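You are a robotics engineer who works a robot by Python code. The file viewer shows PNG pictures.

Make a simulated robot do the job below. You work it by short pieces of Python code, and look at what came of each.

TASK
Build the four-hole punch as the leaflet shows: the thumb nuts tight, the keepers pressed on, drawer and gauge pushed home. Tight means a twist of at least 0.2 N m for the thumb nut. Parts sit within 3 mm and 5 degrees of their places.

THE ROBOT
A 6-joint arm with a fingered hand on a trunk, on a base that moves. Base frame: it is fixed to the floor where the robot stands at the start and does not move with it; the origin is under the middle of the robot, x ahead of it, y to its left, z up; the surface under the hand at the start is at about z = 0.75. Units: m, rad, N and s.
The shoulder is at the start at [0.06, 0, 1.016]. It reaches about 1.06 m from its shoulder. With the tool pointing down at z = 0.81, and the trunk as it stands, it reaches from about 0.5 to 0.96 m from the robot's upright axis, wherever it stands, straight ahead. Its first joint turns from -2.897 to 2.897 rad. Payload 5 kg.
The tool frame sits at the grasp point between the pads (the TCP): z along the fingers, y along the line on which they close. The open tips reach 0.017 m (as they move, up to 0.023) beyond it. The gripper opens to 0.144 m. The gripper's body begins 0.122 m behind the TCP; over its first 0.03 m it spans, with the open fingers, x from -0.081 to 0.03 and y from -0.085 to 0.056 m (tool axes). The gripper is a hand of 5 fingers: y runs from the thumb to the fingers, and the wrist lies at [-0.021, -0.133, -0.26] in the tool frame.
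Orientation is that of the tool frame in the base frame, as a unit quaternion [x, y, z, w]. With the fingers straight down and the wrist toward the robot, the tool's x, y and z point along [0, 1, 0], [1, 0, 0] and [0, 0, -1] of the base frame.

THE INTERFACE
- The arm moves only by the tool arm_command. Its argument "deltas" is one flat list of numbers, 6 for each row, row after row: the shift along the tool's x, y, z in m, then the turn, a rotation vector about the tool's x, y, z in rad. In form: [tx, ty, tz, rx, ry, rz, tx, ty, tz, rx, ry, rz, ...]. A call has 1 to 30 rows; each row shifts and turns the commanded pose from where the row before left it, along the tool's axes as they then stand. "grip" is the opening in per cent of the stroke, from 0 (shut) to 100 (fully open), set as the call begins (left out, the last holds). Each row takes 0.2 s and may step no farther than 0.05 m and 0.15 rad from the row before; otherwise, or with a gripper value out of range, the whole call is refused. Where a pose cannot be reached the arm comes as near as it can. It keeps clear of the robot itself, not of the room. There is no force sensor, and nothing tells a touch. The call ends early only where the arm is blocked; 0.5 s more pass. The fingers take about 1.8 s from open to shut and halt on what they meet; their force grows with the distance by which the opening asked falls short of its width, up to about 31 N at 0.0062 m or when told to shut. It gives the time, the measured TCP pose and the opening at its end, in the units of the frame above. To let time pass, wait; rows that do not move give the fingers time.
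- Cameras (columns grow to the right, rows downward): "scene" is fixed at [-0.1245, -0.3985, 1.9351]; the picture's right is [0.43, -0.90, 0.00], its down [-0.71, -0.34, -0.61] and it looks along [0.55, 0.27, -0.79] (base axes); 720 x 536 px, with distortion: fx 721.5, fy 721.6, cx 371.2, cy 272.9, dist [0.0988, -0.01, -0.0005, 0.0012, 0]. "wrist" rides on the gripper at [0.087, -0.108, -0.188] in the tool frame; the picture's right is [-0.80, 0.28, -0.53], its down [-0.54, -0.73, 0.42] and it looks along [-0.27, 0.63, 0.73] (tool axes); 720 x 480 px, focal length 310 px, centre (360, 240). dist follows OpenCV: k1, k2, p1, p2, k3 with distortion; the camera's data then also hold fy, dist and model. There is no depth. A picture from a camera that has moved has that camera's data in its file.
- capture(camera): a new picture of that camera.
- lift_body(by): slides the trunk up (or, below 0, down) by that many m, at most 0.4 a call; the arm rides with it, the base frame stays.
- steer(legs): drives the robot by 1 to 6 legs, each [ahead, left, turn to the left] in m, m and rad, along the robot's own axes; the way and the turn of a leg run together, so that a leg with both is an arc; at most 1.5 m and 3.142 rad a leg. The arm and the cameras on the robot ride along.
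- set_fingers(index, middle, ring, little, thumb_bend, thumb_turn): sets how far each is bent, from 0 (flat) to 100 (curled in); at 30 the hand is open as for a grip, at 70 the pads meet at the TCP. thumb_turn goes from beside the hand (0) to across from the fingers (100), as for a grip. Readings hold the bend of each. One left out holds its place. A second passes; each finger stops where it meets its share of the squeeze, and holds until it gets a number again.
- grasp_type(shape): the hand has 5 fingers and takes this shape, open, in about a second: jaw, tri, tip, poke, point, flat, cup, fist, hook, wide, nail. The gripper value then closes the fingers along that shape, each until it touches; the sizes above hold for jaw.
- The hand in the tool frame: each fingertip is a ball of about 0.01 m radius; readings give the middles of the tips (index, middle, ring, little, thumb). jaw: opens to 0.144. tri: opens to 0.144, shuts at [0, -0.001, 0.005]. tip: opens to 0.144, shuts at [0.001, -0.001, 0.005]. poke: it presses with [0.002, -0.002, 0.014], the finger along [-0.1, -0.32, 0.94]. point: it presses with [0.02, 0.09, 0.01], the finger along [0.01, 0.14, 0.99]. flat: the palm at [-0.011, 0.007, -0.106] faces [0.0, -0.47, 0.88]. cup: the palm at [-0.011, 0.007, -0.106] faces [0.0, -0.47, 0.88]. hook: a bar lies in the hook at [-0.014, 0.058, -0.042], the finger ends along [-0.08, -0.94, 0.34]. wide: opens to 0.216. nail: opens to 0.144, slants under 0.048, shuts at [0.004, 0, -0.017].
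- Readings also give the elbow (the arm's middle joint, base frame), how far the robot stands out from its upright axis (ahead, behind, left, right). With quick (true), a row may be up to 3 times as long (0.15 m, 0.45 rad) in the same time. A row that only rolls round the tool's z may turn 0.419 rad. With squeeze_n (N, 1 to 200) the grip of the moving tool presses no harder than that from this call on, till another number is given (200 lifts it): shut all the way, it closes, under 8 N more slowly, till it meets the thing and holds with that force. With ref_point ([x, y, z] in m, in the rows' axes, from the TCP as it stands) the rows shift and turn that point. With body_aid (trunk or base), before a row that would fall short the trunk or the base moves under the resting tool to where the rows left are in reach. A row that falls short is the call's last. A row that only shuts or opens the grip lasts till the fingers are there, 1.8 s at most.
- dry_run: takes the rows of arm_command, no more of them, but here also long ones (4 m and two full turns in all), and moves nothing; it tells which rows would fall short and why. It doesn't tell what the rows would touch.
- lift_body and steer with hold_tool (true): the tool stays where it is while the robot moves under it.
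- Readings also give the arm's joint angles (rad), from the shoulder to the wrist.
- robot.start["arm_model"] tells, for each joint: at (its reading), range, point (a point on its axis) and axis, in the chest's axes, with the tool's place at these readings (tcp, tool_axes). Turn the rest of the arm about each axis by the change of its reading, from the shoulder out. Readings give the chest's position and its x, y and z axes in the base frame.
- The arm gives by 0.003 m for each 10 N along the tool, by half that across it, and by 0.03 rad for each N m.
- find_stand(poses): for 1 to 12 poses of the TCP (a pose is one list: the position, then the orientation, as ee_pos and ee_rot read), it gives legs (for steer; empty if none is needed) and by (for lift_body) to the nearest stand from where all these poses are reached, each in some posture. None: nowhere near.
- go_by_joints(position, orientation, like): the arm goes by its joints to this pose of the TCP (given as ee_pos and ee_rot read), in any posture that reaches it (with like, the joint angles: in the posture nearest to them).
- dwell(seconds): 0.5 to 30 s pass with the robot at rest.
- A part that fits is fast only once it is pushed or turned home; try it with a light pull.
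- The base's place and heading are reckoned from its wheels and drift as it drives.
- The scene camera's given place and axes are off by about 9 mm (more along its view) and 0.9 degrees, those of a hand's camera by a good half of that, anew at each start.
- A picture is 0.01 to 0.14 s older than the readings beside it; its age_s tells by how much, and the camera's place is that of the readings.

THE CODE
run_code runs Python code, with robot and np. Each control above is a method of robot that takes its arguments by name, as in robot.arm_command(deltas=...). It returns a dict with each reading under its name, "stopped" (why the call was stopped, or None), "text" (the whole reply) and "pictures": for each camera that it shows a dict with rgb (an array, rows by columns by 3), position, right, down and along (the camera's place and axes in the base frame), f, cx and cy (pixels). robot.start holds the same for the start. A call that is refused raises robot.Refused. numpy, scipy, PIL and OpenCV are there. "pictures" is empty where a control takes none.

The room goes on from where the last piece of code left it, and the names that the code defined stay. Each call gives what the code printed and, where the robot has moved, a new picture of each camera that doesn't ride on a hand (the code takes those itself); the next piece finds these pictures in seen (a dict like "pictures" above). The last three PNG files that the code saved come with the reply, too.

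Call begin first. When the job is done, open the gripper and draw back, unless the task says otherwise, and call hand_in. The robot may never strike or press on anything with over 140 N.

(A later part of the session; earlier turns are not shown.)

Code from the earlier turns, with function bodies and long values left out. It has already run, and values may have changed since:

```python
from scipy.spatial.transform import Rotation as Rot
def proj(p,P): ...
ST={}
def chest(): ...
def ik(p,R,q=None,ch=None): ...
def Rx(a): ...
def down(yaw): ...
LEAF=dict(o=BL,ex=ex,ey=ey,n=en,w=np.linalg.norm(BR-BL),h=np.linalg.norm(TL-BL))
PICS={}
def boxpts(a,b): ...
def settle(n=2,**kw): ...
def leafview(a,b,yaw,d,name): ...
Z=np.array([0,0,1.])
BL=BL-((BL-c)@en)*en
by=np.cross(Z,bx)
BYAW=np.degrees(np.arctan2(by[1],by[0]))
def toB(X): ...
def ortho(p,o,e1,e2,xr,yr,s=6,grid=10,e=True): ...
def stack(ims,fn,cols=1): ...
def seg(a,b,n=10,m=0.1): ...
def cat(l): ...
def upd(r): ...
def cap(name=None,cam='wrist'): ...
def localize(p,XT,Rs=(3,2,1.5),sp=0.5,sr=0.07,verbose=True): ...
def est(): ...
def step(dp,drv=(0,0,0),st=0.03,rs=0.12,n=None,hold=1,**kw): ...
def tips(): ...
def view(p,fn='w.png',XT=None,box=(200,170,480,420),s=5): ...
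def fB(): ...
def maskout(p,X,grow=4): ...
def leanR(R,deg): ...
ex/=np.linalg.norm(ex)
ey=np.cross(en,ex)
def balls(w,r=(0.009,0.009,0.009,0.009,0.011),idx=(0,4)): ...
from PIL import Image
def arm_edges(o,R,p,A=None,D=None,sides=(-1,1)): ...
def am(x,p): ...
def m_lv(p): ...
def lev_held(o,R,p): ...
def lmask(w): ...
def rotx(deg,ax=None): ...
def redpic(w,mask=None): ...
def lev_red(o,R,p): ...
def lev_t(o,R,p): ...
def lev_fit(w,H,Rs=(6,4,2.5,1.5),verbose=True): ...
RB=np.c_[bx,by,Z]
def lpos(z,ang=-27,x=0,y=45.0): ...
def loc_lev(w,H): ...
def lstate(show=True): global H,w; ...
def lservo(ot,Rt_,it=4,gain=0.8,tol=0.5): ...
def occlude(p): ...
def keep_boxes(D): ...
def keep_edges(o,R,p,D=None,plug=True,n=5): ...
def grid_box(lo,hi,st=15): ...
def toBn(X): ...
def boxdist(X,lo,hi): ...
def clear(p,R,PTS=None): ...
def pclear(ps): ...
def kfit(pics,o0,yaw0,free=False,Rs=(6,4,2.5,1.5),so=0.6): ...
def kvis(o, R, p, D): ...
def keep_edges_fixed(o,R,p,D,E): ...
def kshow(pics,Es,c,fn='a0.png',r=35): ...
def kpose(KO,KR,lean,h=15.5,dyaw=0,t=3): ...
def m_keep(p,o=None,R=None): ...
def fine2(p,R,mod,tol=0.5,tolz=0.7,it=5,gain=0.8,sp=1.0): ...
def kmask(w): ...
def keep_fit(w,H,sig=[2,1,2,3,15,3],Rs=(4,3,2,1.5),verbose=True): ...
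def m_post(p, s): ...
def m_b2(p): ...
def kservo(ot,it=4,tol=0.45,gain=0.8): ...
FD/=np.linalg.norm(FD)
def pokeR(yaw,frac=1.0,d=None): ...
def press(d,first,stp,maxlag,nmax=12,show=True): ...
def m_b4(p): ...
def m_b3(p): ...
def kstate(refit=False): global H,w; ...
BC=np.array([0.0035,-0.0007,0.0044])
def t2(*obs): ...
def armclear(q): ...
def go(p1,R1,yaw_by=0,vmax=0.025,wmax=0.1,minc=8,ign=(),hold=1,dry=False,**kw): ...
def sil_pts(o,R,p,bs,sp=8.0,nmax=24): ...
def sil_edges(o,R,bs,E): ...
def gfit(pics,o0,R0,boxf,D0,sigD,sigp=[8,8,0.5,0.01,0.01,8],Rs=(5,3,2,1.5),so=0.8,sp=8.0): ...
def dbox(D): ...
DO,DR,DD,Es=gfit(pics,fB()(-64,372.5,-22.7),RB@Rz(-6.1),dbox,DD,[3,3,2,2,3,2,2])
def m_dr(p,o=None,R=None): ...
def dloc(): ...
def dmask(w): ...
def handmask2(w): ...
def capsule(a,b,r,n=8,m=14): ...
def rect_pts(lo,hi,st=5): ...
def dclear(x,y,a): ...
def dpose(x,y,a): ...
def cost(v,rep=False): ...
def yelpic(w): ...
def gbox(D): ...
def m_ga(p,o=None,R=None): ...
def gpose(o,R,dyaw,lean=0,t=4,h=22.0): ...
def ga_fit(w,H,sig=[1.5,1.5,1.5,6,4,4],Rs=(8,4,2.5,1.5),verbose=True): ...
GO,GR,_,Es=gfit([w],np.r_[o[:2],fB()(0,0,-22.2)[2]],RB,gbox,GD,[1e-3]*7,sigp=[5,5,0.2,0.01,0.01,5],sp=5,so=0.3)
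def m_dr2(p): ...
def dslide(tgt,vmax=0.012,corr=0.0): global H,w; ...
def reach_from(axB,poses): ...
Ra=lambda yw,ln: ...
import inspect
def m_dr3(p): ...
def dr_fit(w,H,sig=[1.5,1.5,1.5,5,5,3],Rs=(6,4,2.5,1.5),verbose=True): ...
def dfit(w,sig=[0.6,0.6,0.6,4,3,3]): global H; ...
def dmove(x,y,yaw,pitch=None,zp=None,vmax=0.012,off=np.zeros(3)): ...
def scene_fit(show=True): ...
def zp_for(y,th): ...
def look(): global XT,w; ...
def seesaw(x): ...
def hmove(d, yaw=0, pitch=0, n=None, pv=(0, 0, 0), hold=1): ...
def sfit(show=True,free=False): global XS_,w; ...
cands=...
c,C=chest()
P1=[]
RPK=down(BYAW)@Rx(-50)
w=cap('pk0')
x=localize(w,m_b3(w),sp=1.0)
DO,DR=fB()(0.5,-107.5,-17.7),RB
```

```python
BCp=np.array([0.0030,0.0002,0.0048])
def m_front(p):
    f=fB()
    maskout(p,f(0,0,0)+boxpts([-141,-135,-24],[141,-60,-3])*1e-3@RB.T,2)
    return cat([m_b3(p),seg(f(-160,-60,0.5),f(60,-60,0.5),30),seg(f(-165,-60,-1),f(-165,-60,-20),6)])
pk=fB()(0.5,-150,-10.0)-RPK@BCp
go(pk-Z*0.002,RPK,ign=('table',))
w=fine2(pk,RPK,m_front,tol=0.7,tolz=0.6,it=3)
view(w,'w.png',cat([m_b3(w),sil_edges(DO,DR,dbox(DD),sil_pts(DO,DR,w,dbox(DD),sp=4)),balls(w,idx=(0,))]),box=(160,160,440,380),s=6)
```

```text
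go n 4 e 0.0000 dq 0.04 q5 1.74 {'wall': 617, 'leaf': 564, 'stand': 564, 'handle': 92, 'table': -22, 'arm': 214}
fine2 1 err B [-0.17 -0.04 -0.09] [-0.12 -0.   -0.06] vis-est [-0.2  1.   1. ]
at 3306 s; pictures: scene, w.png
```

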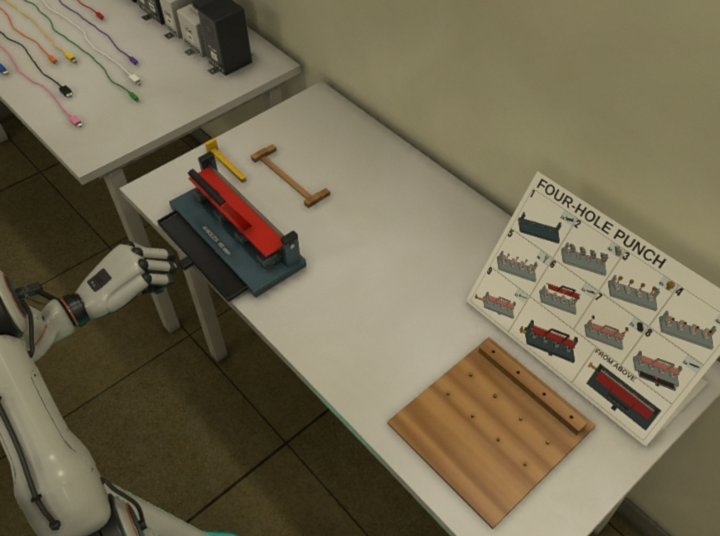

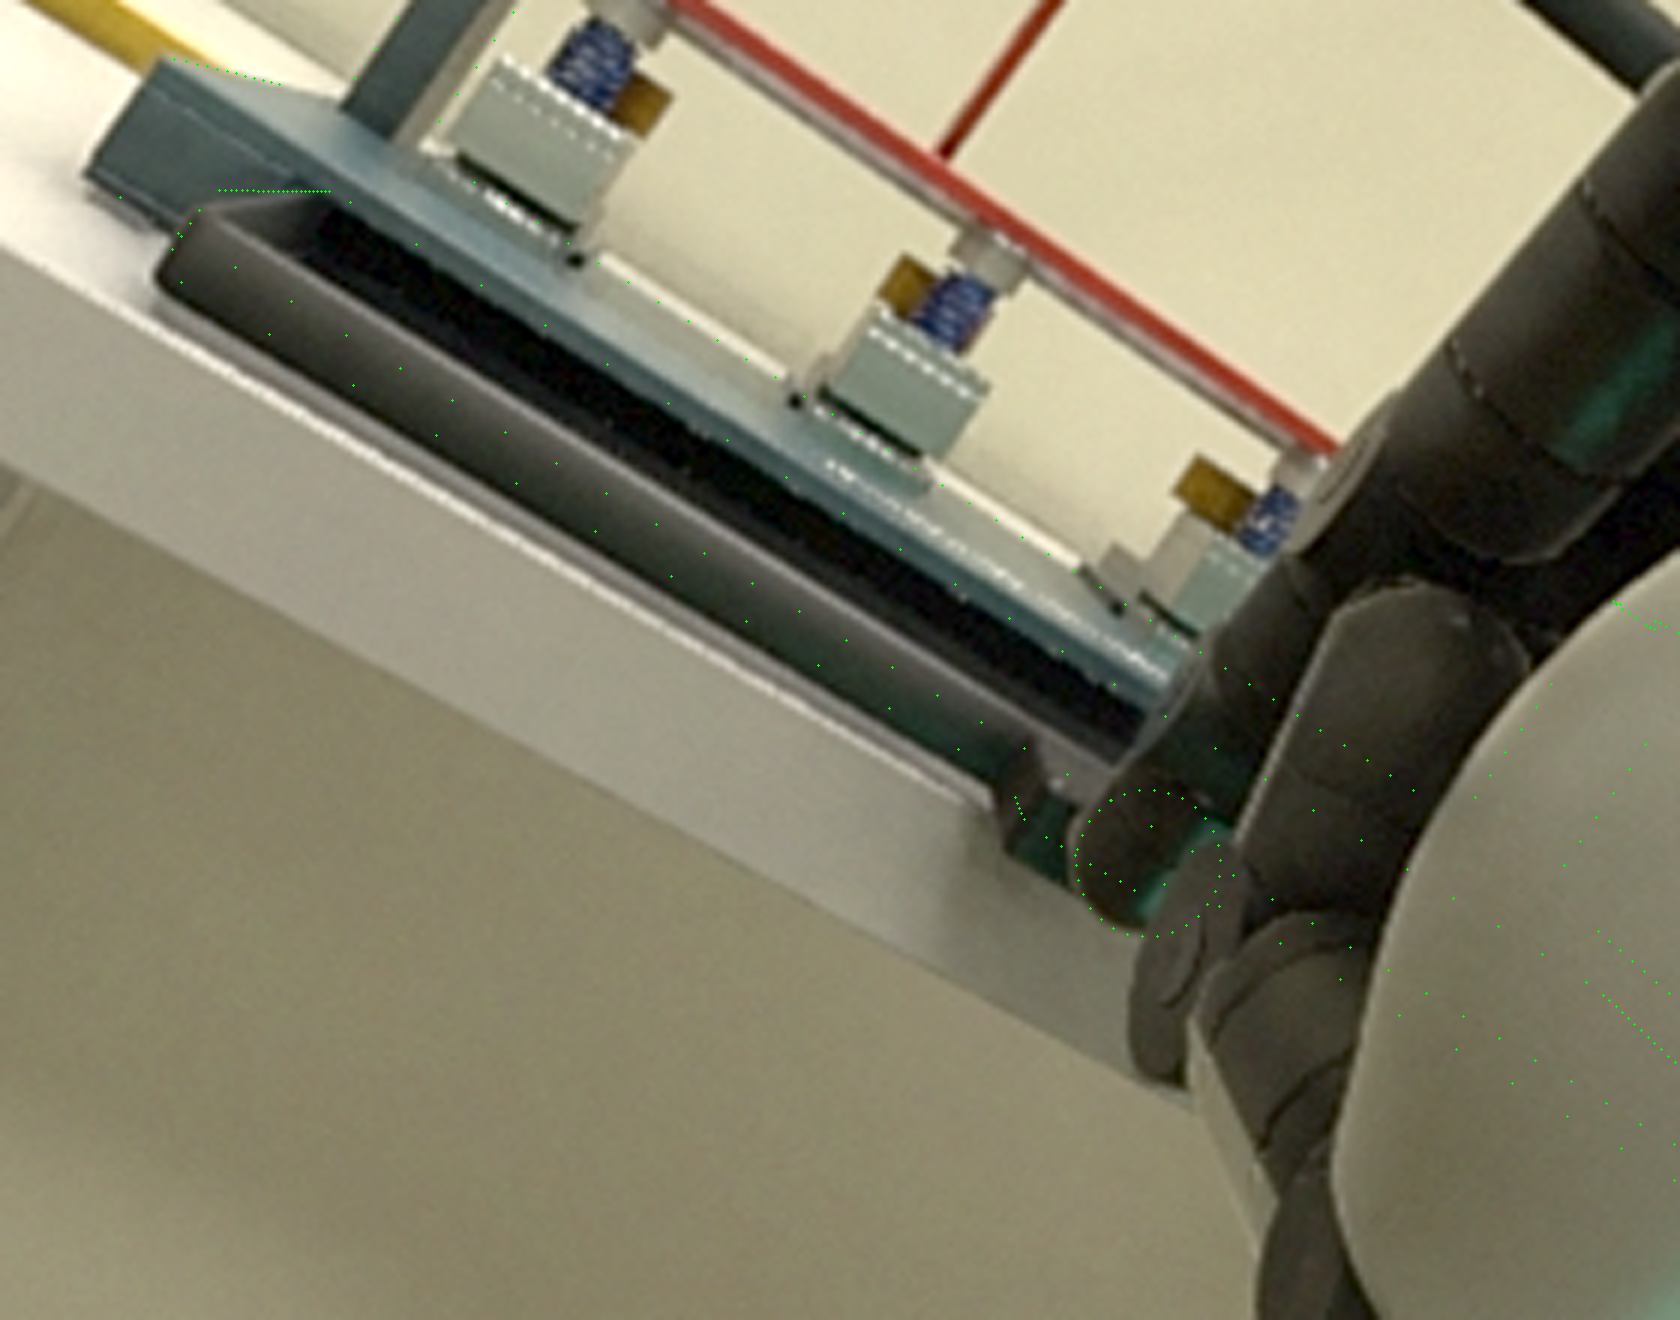

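```python
def ballB():
    global w
    w=cap('cur');x=localize(w,m_front(w),sp=1.0,verbose=False);b=toB(w['Pt']+w['Rt']@BCp);print('ball',np.round(b,1),'tip',tips()[0]);return b
step(-Z*0.0035,st=0.002);step(by*0.008,st=0.003);ballB()
step(by*0.009+Z*0.0015,st=0.002);ballB()
step(by*0.009+Z*0.0015,st=0.002);b=ballB()
DO=fB()(0.5,b[1]+9.5+24.6,-17.7)
view(w,'w.png',cat([sil_edges(DO,DR,dbox(DD),sil_pts(DO,DR,w,dbox(DD),sp=4)),balls(w,idx=(0,))]),box=(150,150,440,380),s=6)
```

```text
ball [   0.4 -141.6  -14.3] tip [2.5, -1.1, 3.9]
ball [   0.6 -133.1  -12.9] tip [3.5, -2.2, 4.1]
ball [  -0.1 -123.5  -10.8] tip [2.4, 0.3, 4.6]
at 3311 s; pictures: scene, w.png
```

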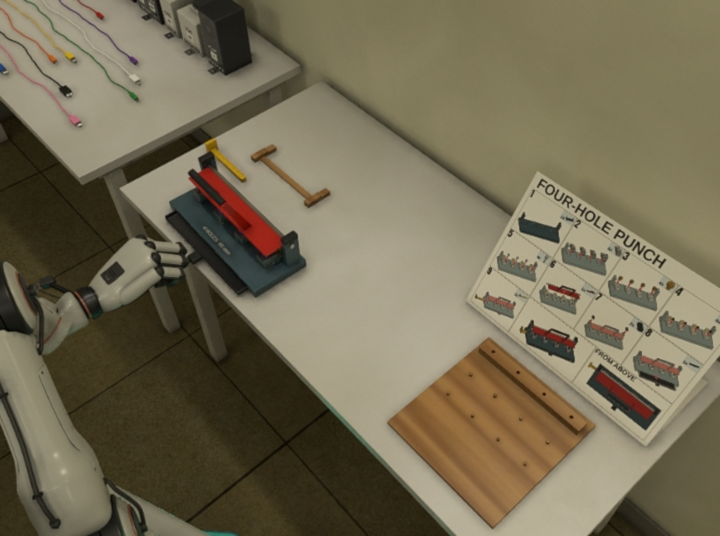

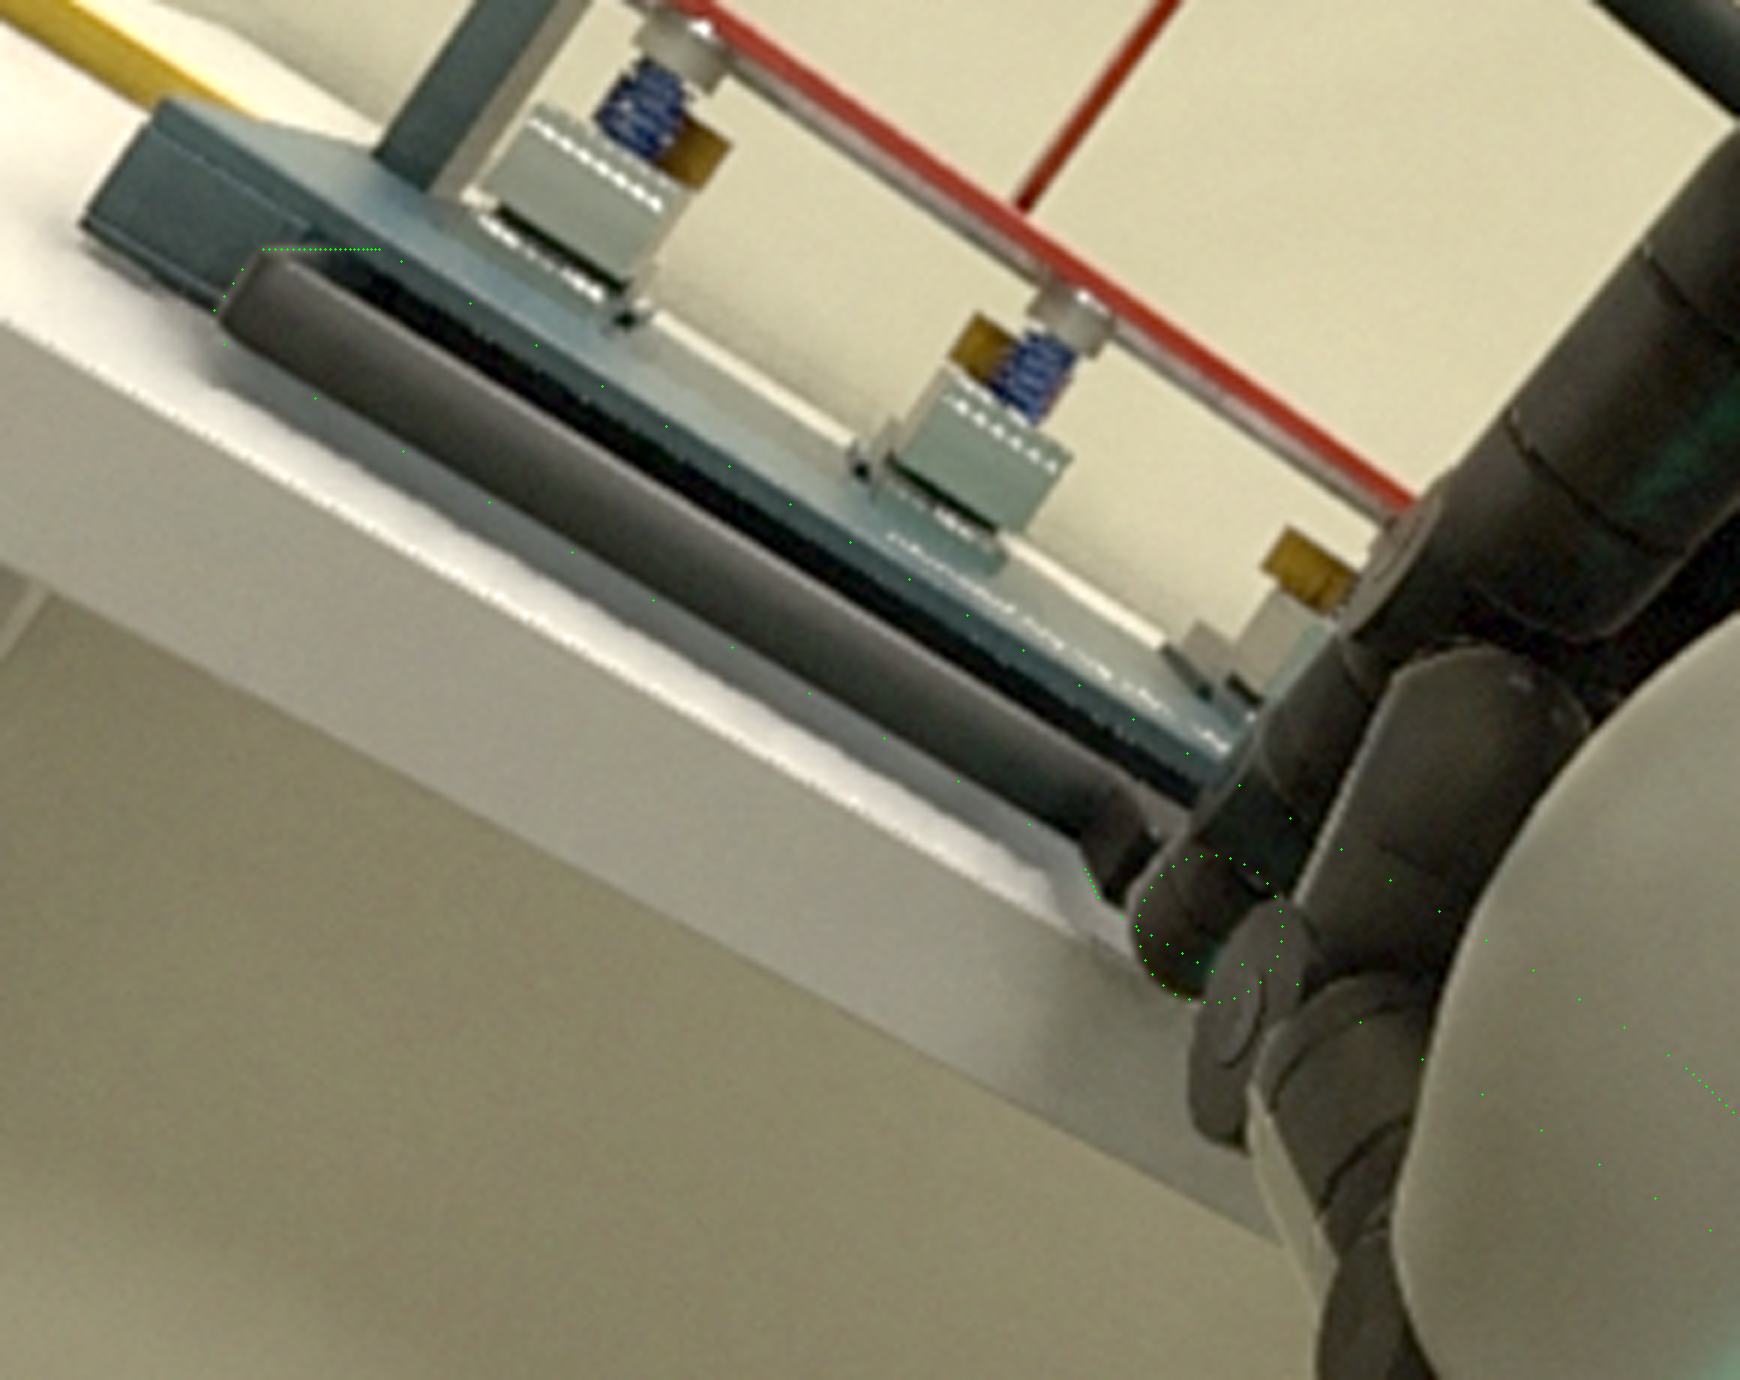

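```python
step(by*0.018,st=0.003);b=ballB()
cmd=press(by,4,2,3.5,nmax=10)
b=ballB()
DO=fB()(0.5,b[1]+9.5+24.6,-17.7)
view(w,'w.png',cat([sil_edges(DO,DR,dbox(DD),sil_pts(DO,DR,w,dbox(DD),sp=4)),balls(w,idx=(0,))]),box=(130,140,420,370),s=6)
```

```text
ball [  -0.3 -105.4  -11.7] tip [4.0, -1.7, 3.2]
cmd 4.0 moved 3.4 lag 0.6 lat [ 0.6 -0.  -0.1] tip [ 4.  -1.7  3.2] None
cmd 6.0 moved 5.2 lag 0.8 lat [ 0.3 -0.  -0.2] tip [ 4.  -1.7  3.2] None
cmd 8.0 moved 7.8 lag 0.2 lat [ 0.6 -0.   0.6] tip [ 4.  -1.7  3.2] None
cmd 10.0 moved 8.6 lag 1.4 lat [ 0.2 -0.  -0.1] tip [ 4.  -1.7  3.2] None
cmd 12.0 moved 11.5 lag 0.5 lat [-0.7 -0.   0.7] tip [ 4.  -1.7  3.2] None
cmd 14.0 moved 13.0 lag 1.0 lat [-0.2 -0.   0.7] tip [ 4.  -1.7  3.2] None
cmd 16.0 moved 14.8 lag 1.2 lat [ 0.4 -0.   0.7] tip [ 4.  -1.7  3.2] None
cmd 18.0 moved 15.1 lag 2.9 lat [-0.9 -0.   0. ] tip [ 2.7 -0.7  2.6] None
cmd 20.0 moved 19.4 lag 0.6 lat [-0.8 -0.  -0. ] tip [ 4.1 -5.3  1.7] None
cmd 22.0 moved 22.4 lag -0.4 lat [-1.2 -0.  -0.1] tip [ 4.6 -7.4  1.2] None
ball [ -0.9 -83.1 -11. ] tip [4.6, -7.4, 1.2]
at 3322 s; pictures: scene, w.png
```

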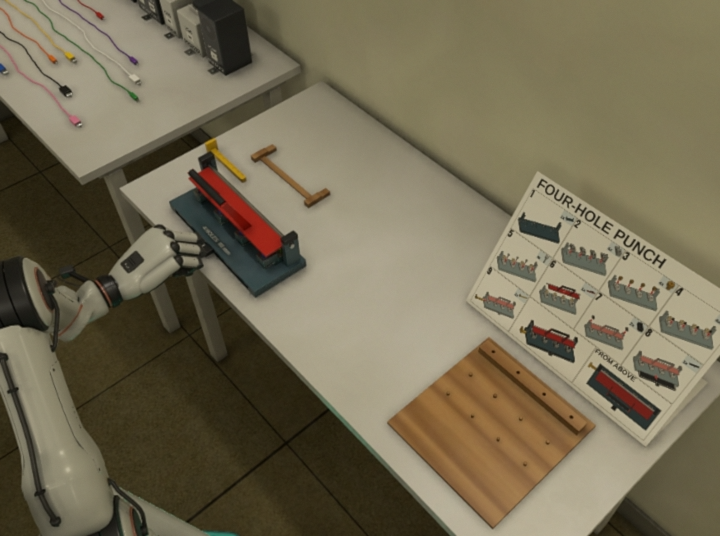

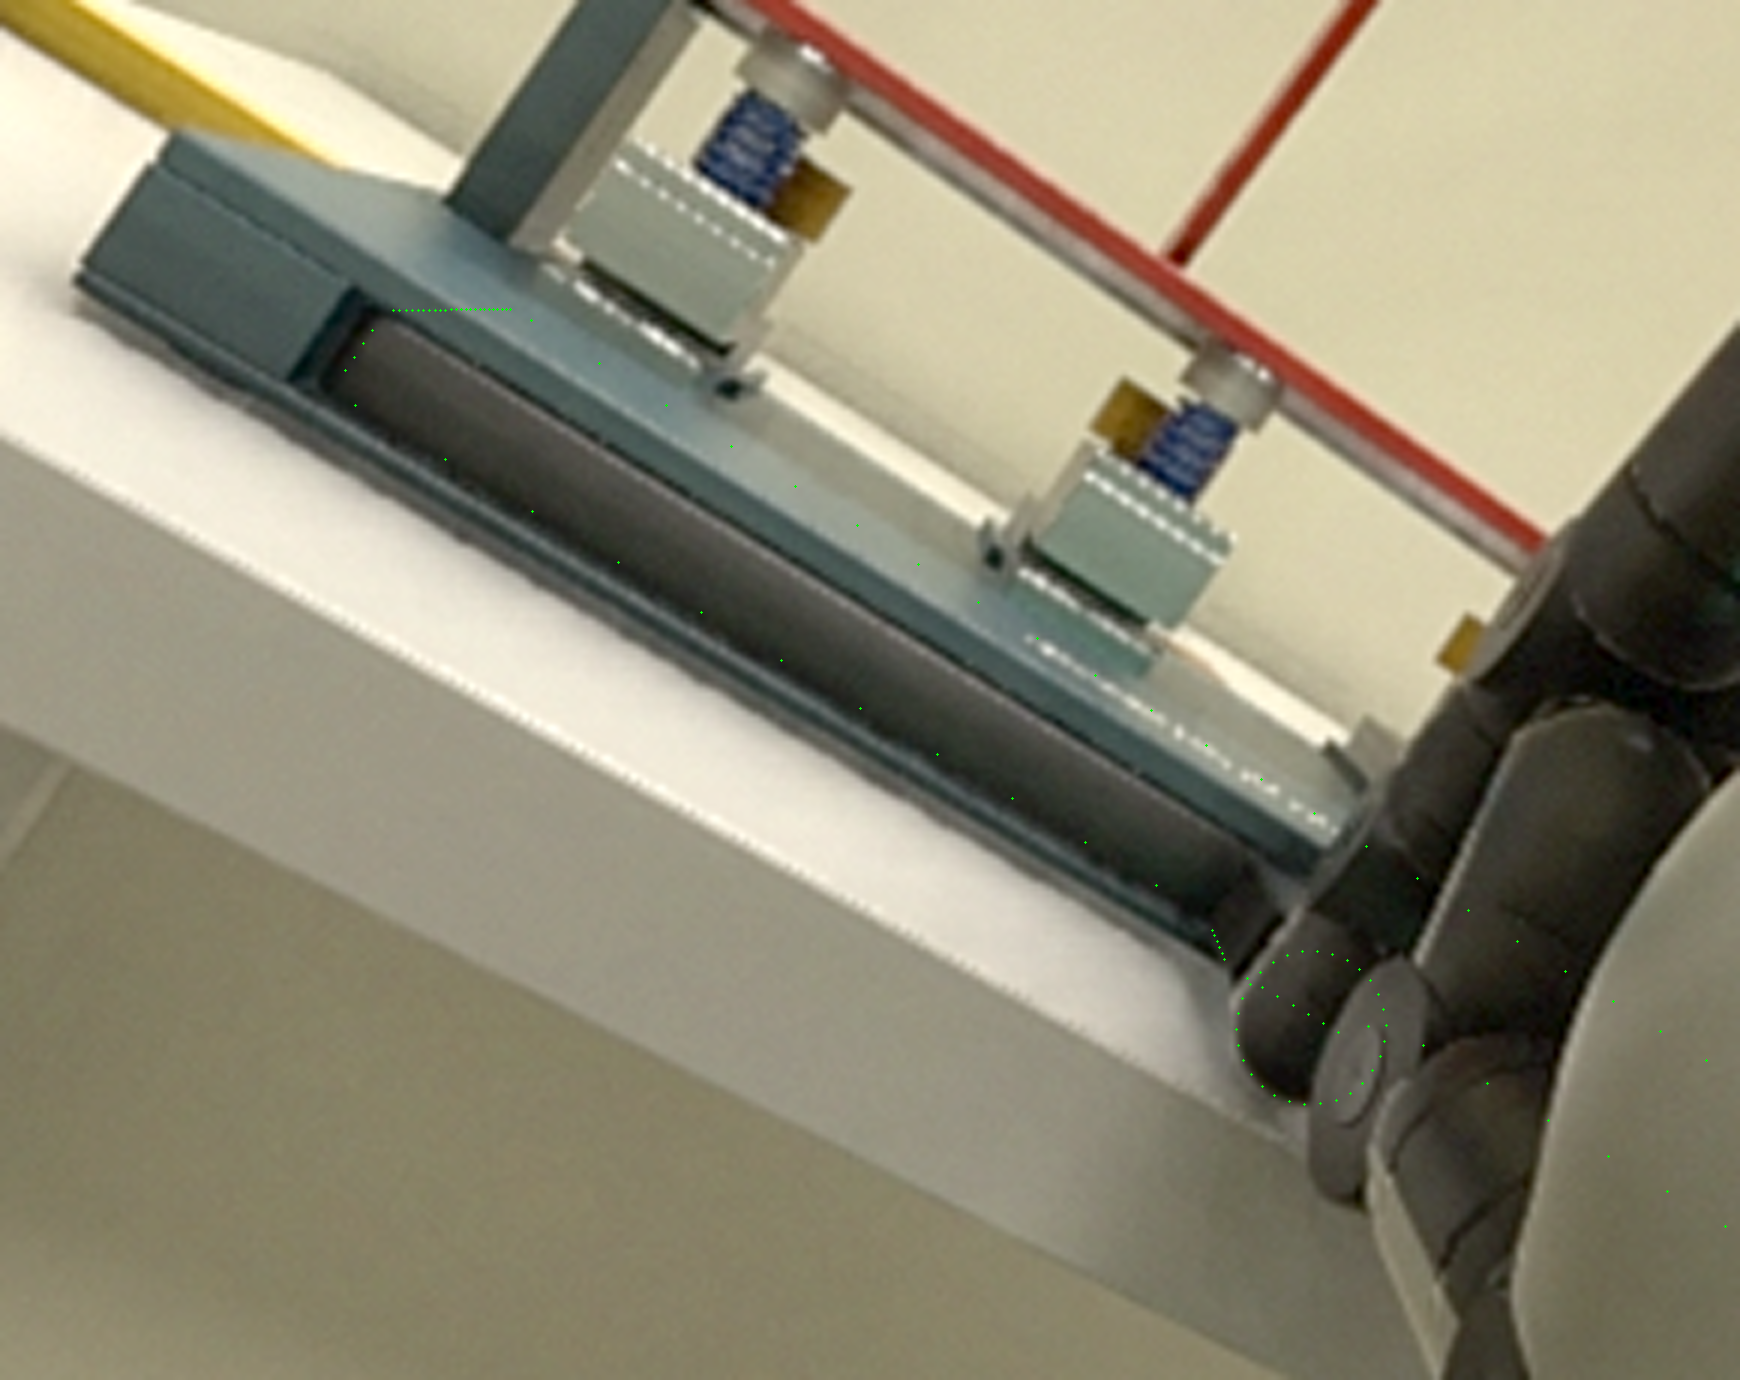

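```python
step(-by*0.012+Z*0.002,st=0.004);step(-by*0.03+Z*0.03,st=0.012);print(tips())
w=cap('pk1');x=localize(w,m_front(w),sp=1.0);print(np.round(x[:3]@RB,1))
DO=fB()(0,-56.6,-17.7)
view(w,'w.png',cat([sil_edges(DO,DR,dbox(DD),sil_pts(DO,DR,w,dbox(DD),sp=4))]),box=(150,170,390,370),s=7)
s=cap('sc','scene');view(s,'s.png',None,box=(160,185,320,320),s=7)
```

```text
[[3.1, 1.2, 4.5], [-11.9, -4.5, -66.4], [9.2, -3.6, -58.5]]
[ 0.51  0.07  1.1   0.04  0.12 -0.04] sd [0.89 0.24 0.24 0.05 0.06 0.06] n 72 med 0.30
[-0.3  0.4  1.1]
at 3324 s; pictures: scene, w.png, s.png
```

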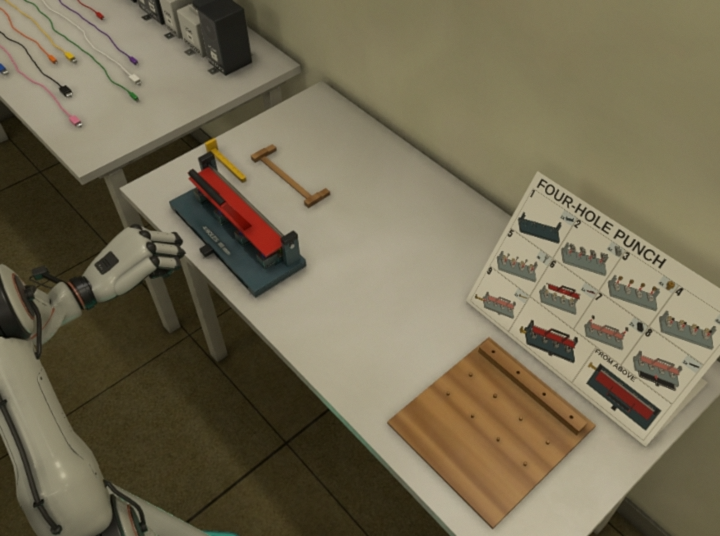

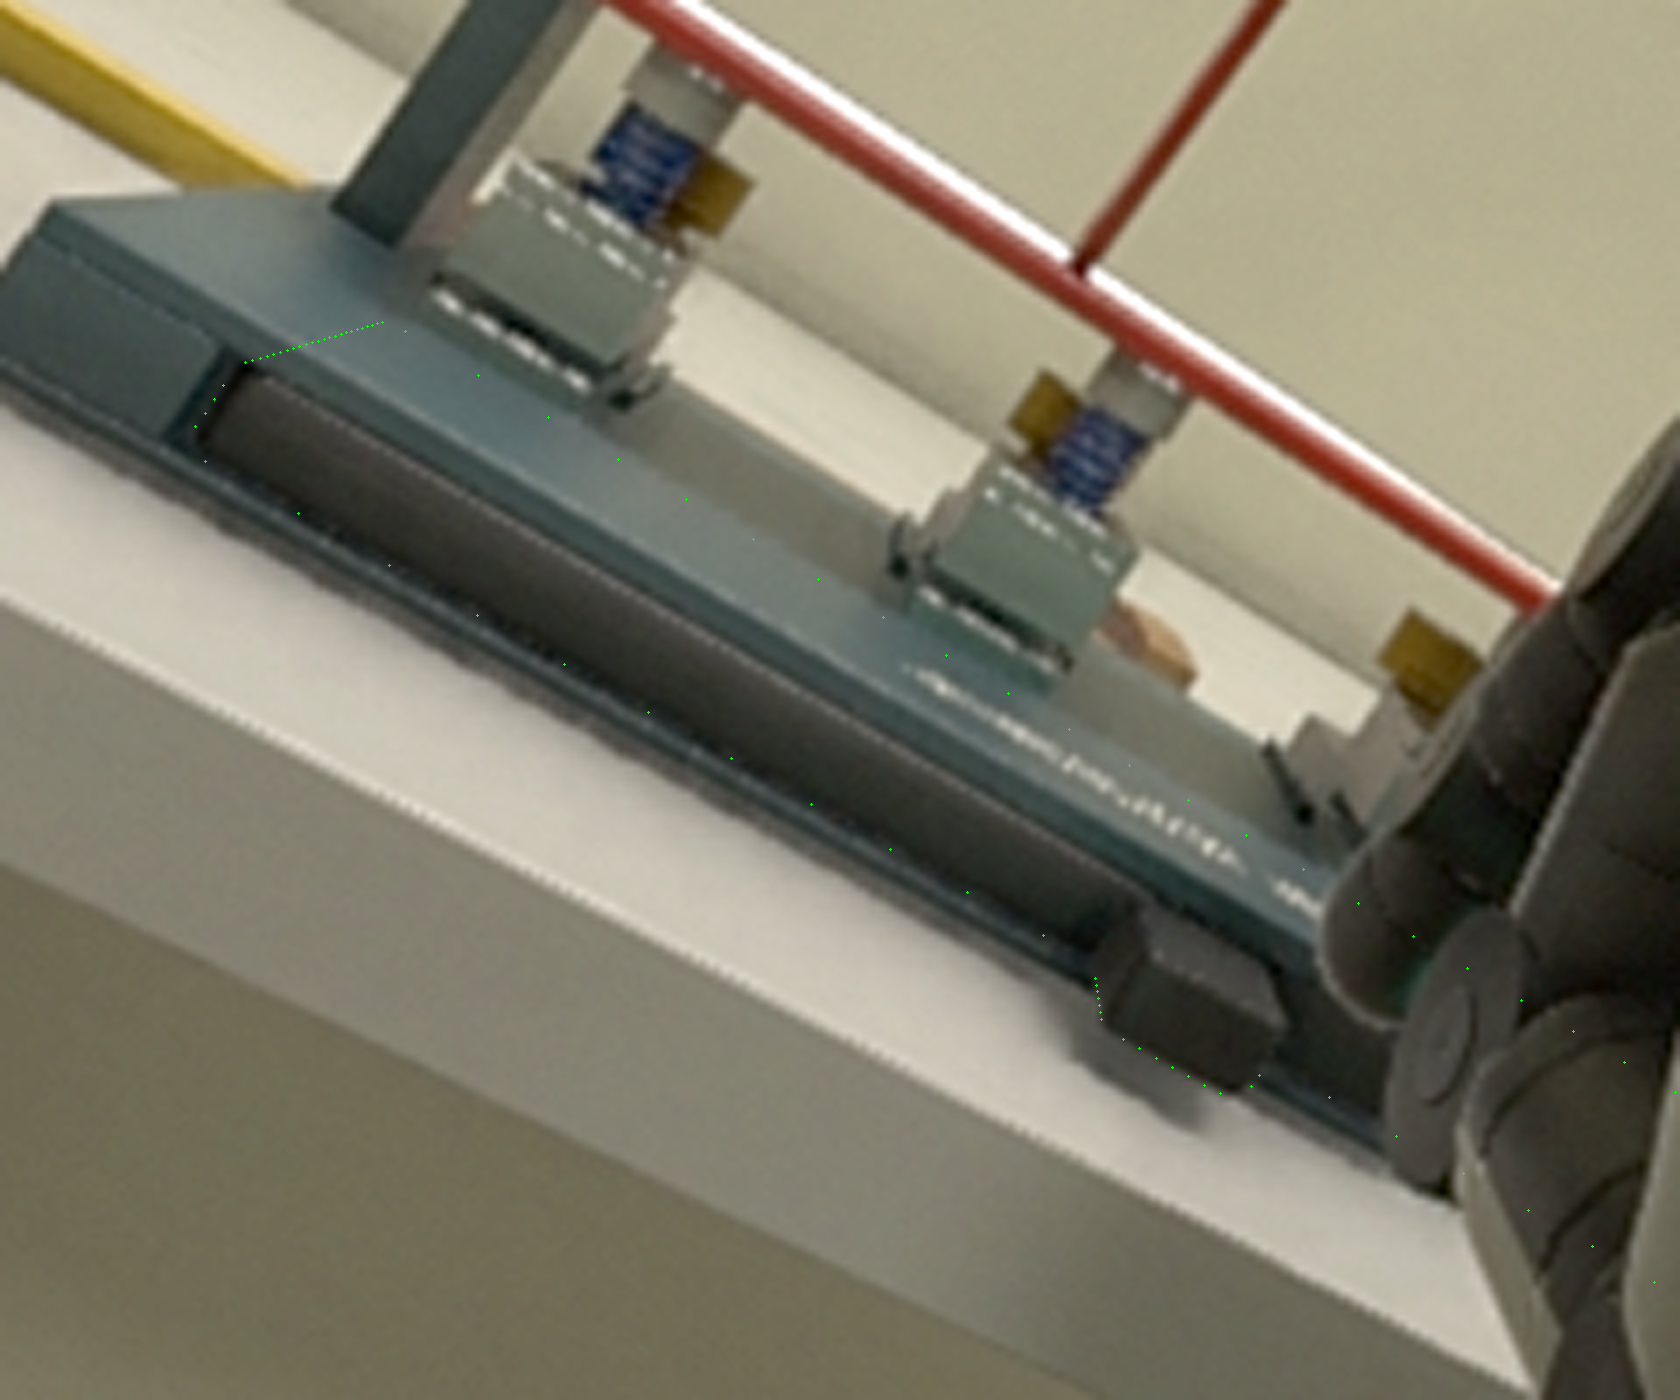

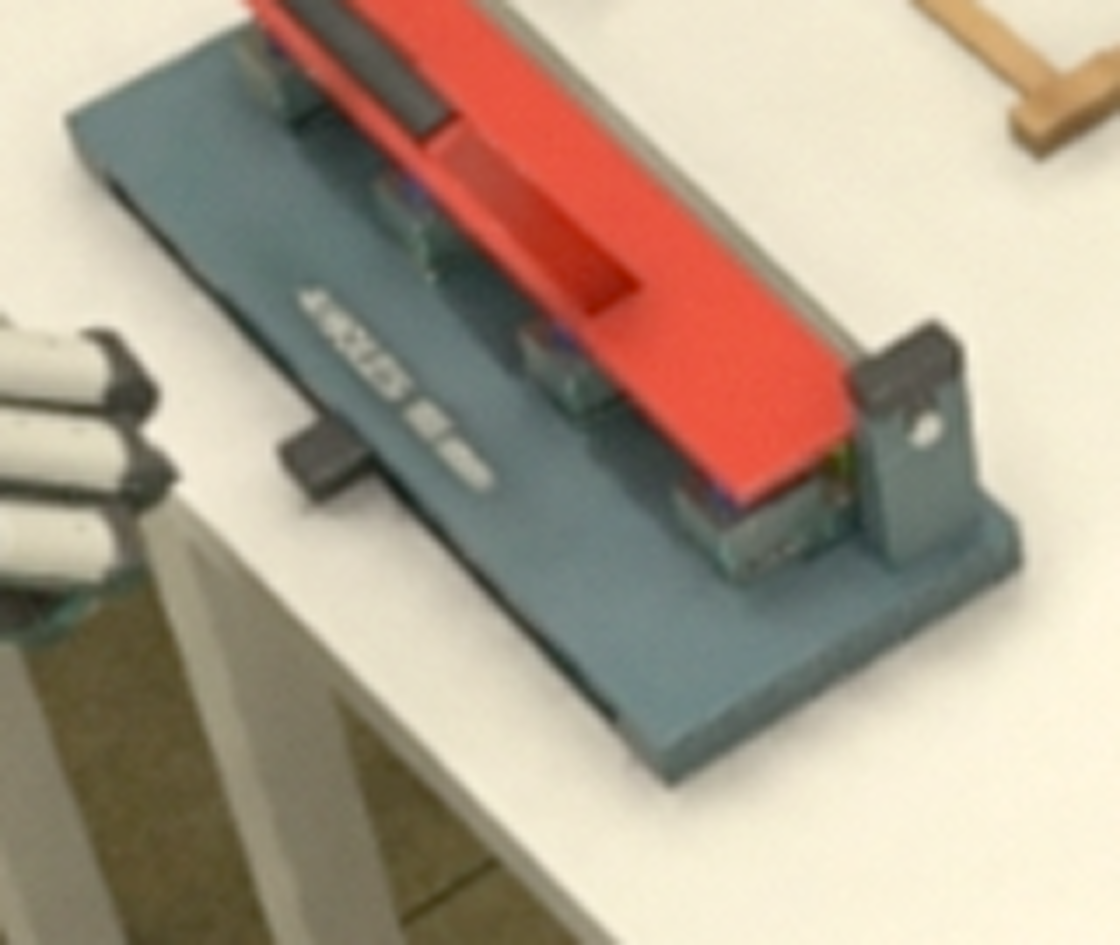

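```python
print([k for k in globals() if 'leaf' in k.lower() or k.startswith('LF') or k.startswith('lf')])
import glob,os
print([f for f in sorted(glob.glob('*.png'),key=os.path.getmtime)][:80])
cL=BL+ex*0.25+ey*0.045
res=[]
for k,p in PICS.items():
    if 'Pe' not in p: continue
    d=cL-p['position']
    if d@p['along']<=0: continue
    uv=proj(p,cL)[0]
    if 20<uv[0]<700 and 20<uv[1]<460 and p['mask'][int(uv[1]),int(uv[0])]: res.append((np.linalg.norm(d),k,np.round(uv)))
print(sorted(res,key=lambda r:r[0])[:8])
```

```text
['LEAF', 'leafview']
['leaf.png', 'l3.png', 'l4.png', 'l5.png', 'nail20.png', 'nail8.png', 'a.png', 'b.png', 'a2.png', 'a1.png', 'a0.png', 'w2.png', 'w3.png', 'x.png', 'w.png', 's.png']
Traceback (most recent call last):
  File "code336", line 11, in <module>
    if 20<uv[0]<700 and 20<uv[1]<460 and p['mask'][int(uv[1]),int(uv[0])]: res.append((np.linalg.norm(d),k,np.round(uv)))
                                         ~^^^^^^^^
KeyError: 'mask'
at 3324 s; pictures: none, as the robot has not moved
```

```python
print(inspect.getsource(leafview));print(type(LEAF))
res=[]
for k,p in PICS.items():
    if 'Pe' not in p: continue
    d=cL-p['position']
    if d@p['along']<=0: continue
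    uv=proj(p,cL)[0]
    if 20<uv[0]<700 and 20<uv[1]<460 and p.get('mask',np.ones((480,720)))[int(uv[1]),int(uv[0])]: res.append((np.linalg.norm(d),k,np.round(uv)))
print(sorted(res,key=lambda r:r[0])[:8])
Image.open('leaf.png').save('w.png')
```

```text
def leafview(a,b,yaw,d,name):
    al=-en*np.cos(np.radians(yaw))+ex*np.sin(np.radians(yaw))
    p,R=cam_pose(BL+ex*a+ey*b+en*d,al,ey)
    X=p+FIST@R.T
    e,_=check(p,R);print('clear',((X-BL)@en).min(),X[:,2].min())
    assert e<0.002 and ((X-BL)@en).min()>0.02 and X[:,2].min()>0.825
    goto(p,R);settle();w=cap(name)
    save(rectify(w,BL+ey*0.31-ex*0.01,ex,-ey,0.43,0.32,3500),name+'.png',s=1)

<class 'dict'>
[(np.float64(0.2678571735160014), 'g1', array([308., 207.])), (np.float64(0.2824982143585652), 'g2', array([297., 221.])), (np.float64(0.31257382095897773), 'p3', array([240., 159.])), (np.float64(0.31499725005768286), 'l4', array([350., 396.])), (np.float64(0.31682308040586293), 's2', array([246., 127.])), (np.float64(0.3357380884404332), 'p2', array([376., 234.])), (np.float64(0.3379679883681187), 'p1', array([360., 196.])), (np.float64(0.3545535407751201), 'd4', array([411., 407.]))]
at 3324 s; pictures: w.png
```

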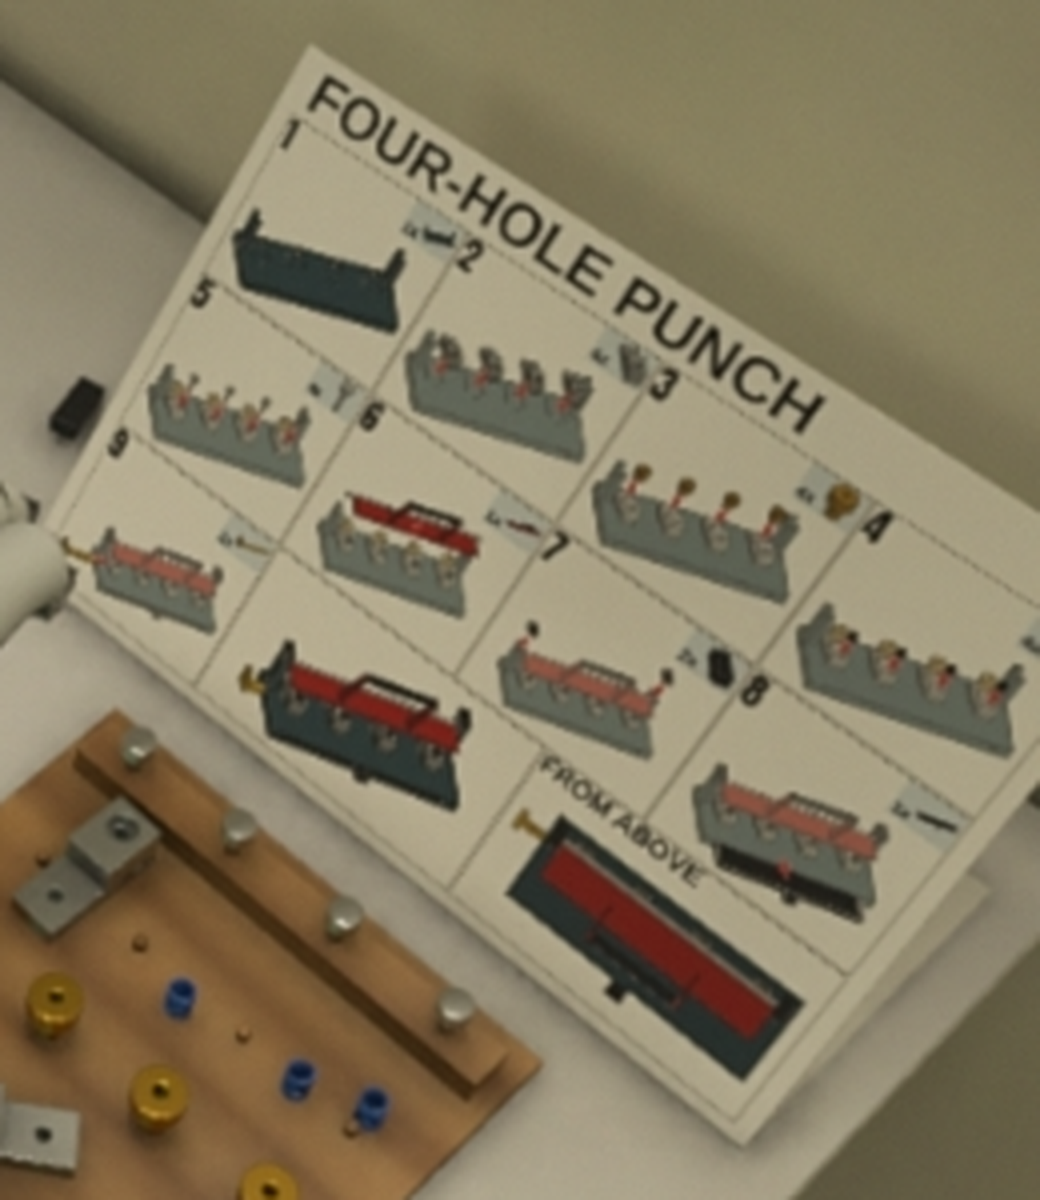

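```python
print(LEAF.keys() if len(LEAF)<30 else len(LEAF))
cL=BL+ex*0.34+ey*0.045
res=[]
for k,p in PICS.items():
    if 'position' not in p or 'dist' in p: continue
    d=cL-p['position']
    if d@p['along']<=0: continue
    uv=proj(p,cL)[0]
    if 20<uv[0]<700 and 20<uv[1]<460: res.append((round(float(np.linalg.norm(d)),3),k,np.round(uv)))
res=sorted(res,key=lambda r:r[0])[:8];print(res)
ims=[ortho(PICS[r[1]],BL,ex,ey,(250,425),(0,95),s=5,grid=0) for r in res[:6]];stack(ims,'w.png',2)
```

```text
dict_keys(['o', 'ex', 'ey', 'n', 'w', 'h'])
[(0.288, 'l3', array([192., 448.])), (0.304, 'g1', array([391., 243.])), (0.317, 'g2', array([378., 253.])), (0.339, 's2', array([333., 159.])), (0.343, 'p2', array([423., 305.])), (0.353, 'l4', array([433., 379.])), (0.354, 'p3', array([322., 162.])), (0.366, 'p1', array([422., 241.]))]
at 3324 s; pictures: w.png
```

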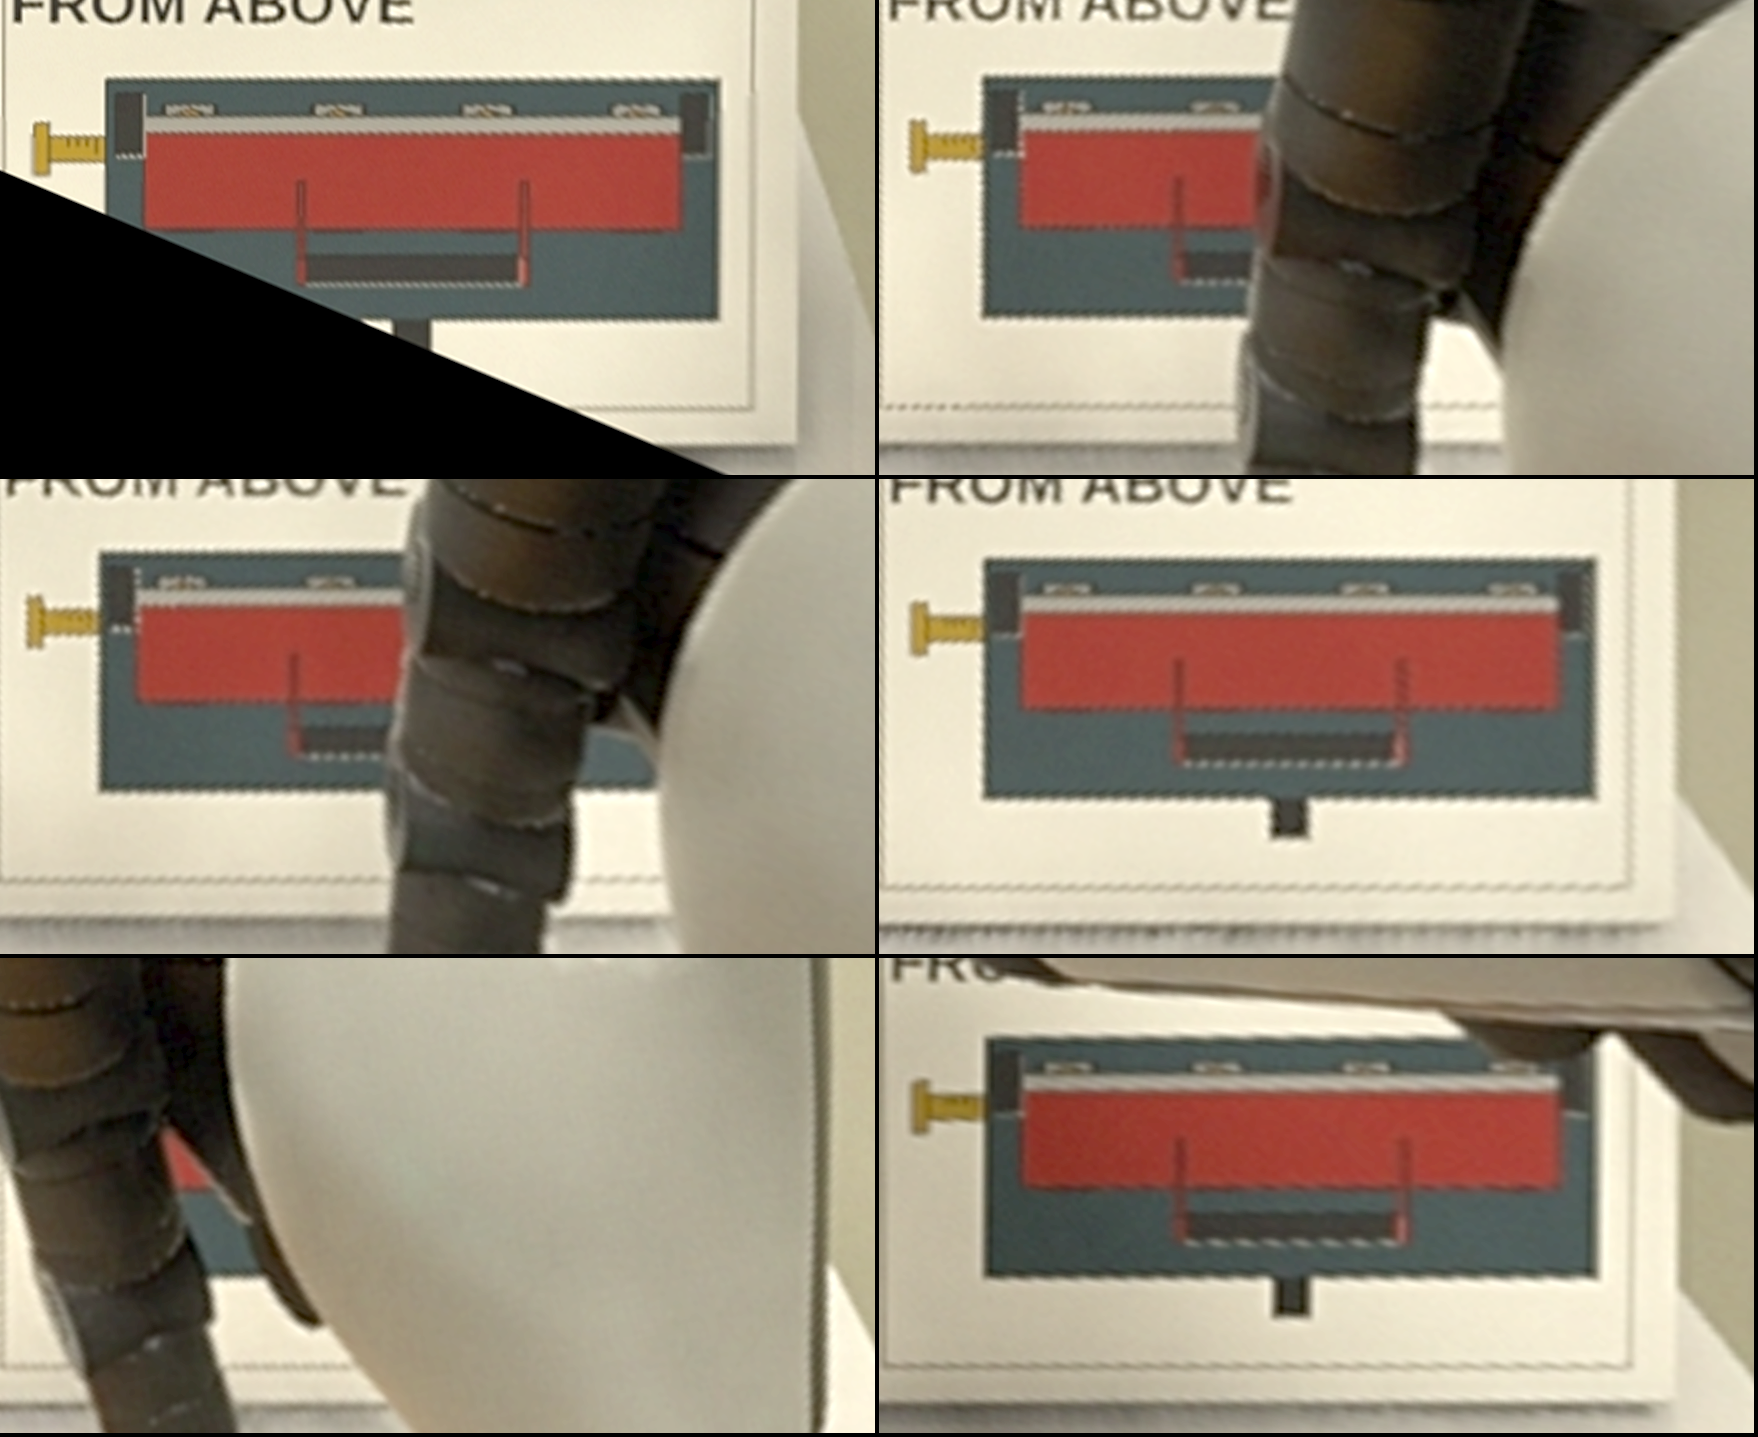

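```python
nD=np.cross(FD,[1,0,0]);nD/=np.linalg.norm(nD);nD*=np.sign(nD[1]);print(nD)
def pkR(yaw,lean,d=by):
    R=pokeR(BYAW+yaw);ax=np.cross(-Z,d);return Rot.from_rotvec(ax*np.radians(lean)).as_matrix()@R
# poke-shape hand cloud
g=np.array(np.meshgrid(np.linspace(-0.082,0.033,5),np.linspace(-0.078,0.058,5),np.linspace(-0.184,-0.035,5))).reshape(3,-1).T
PKH=np.vstack([g,[[0.087,-0.108,-0.188]],np.linspace([0.003,0,0.005],[0.01,0.04,-0.06],5)])
q0=np.array(ST['joint angles']);ch=chest();p0,R0=est()
for yw in(60,70,80,90):
    for ln in(25,35,45):
        R=pkR(yw,ln);p=fB()(0,-88,-11)-R@BCp;q=q0.copy();rv=Rot.from_matrix(R0.T@R).as_rotvec();m5=9
        for t in np.linspace(0,1,25): q,e=ik(p0+(p-p0)*t,R0@Rot.from_rotvec(rv*t).as_matrix(),q,ch);m5=min(m5,abs(q[5]))
        print(yw,ln,'n.by %.2f'%(R@nD@by),np.round(q,2),'e %.3f m5 %.2f'%(e,m5),round(clear(p,R,PKH)['handle']),round(armclear(q)))
```

```text
[-0.      0.9466  0.3223]
60 25 n.by 0.44 [-0.54  0.27  0.    2.18 -2.86  0.53  2.33] e 0.061 m5 0.53 0 120
60 35 n.by 0.40 [-0.6   0.29  0.    2.23 -2.86  0.74  2.15] e 0.064 m5 0.74 0 135
60 45 n.by 0.34 [-0.66  0.34  0.    2.25 -2.86  0.95  1.98] e 0.071 m5 0.95 9 151
70 25 n.by 0.30 [-0.53  0.26  0.    2.13 -2.86  0.33  2.29] e 0.082 m5 0.33 0 118
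70 35 n.by 0.27 [-0.57  0.26  0.    2.18 -2.86  0.52  2.11] e 0.079 m5 0.52 0 130
70 45 n.by 0.23 [-0.62  0.29  0.    2.22 -2.86  0.71  1.93] e 0.080 m5 0.71 10 144
80 25 n.by 0.14 [-0.52  0.26  0.    2.06 -2.86  0.14  2.25] e 0.102 m5 0.14 0 108
80 35 n.by 0.13 [-0.55  0.26  0.    2.12 -2.86  0.3   2.07] e 0.092 m5 0.30 0 125
80 45 n.by 0.11 [-0.59  0.26  0.    2.17 -2.86  0.48  1.89] e 0.087 m5 0.48 5 137
90 25 n.by -0.02 [-0.22  0.36  0.    2.   -1.27 -0.71  0.75] e 0.000 m5 0.03 0 35
90 35 n.by -0.01 [-0.54  0.27  0.    2.04 -2.86  0.09  2.03] e 0.103 m5 0.09 0 114
90 45 n.by -0.01 [-0.56  0.26  0.    2.11 -2.86  0.25  1.85] e 0.092 m5 0.25 0 129
at 3324 s; pictures: none, as the robot has not moved
```

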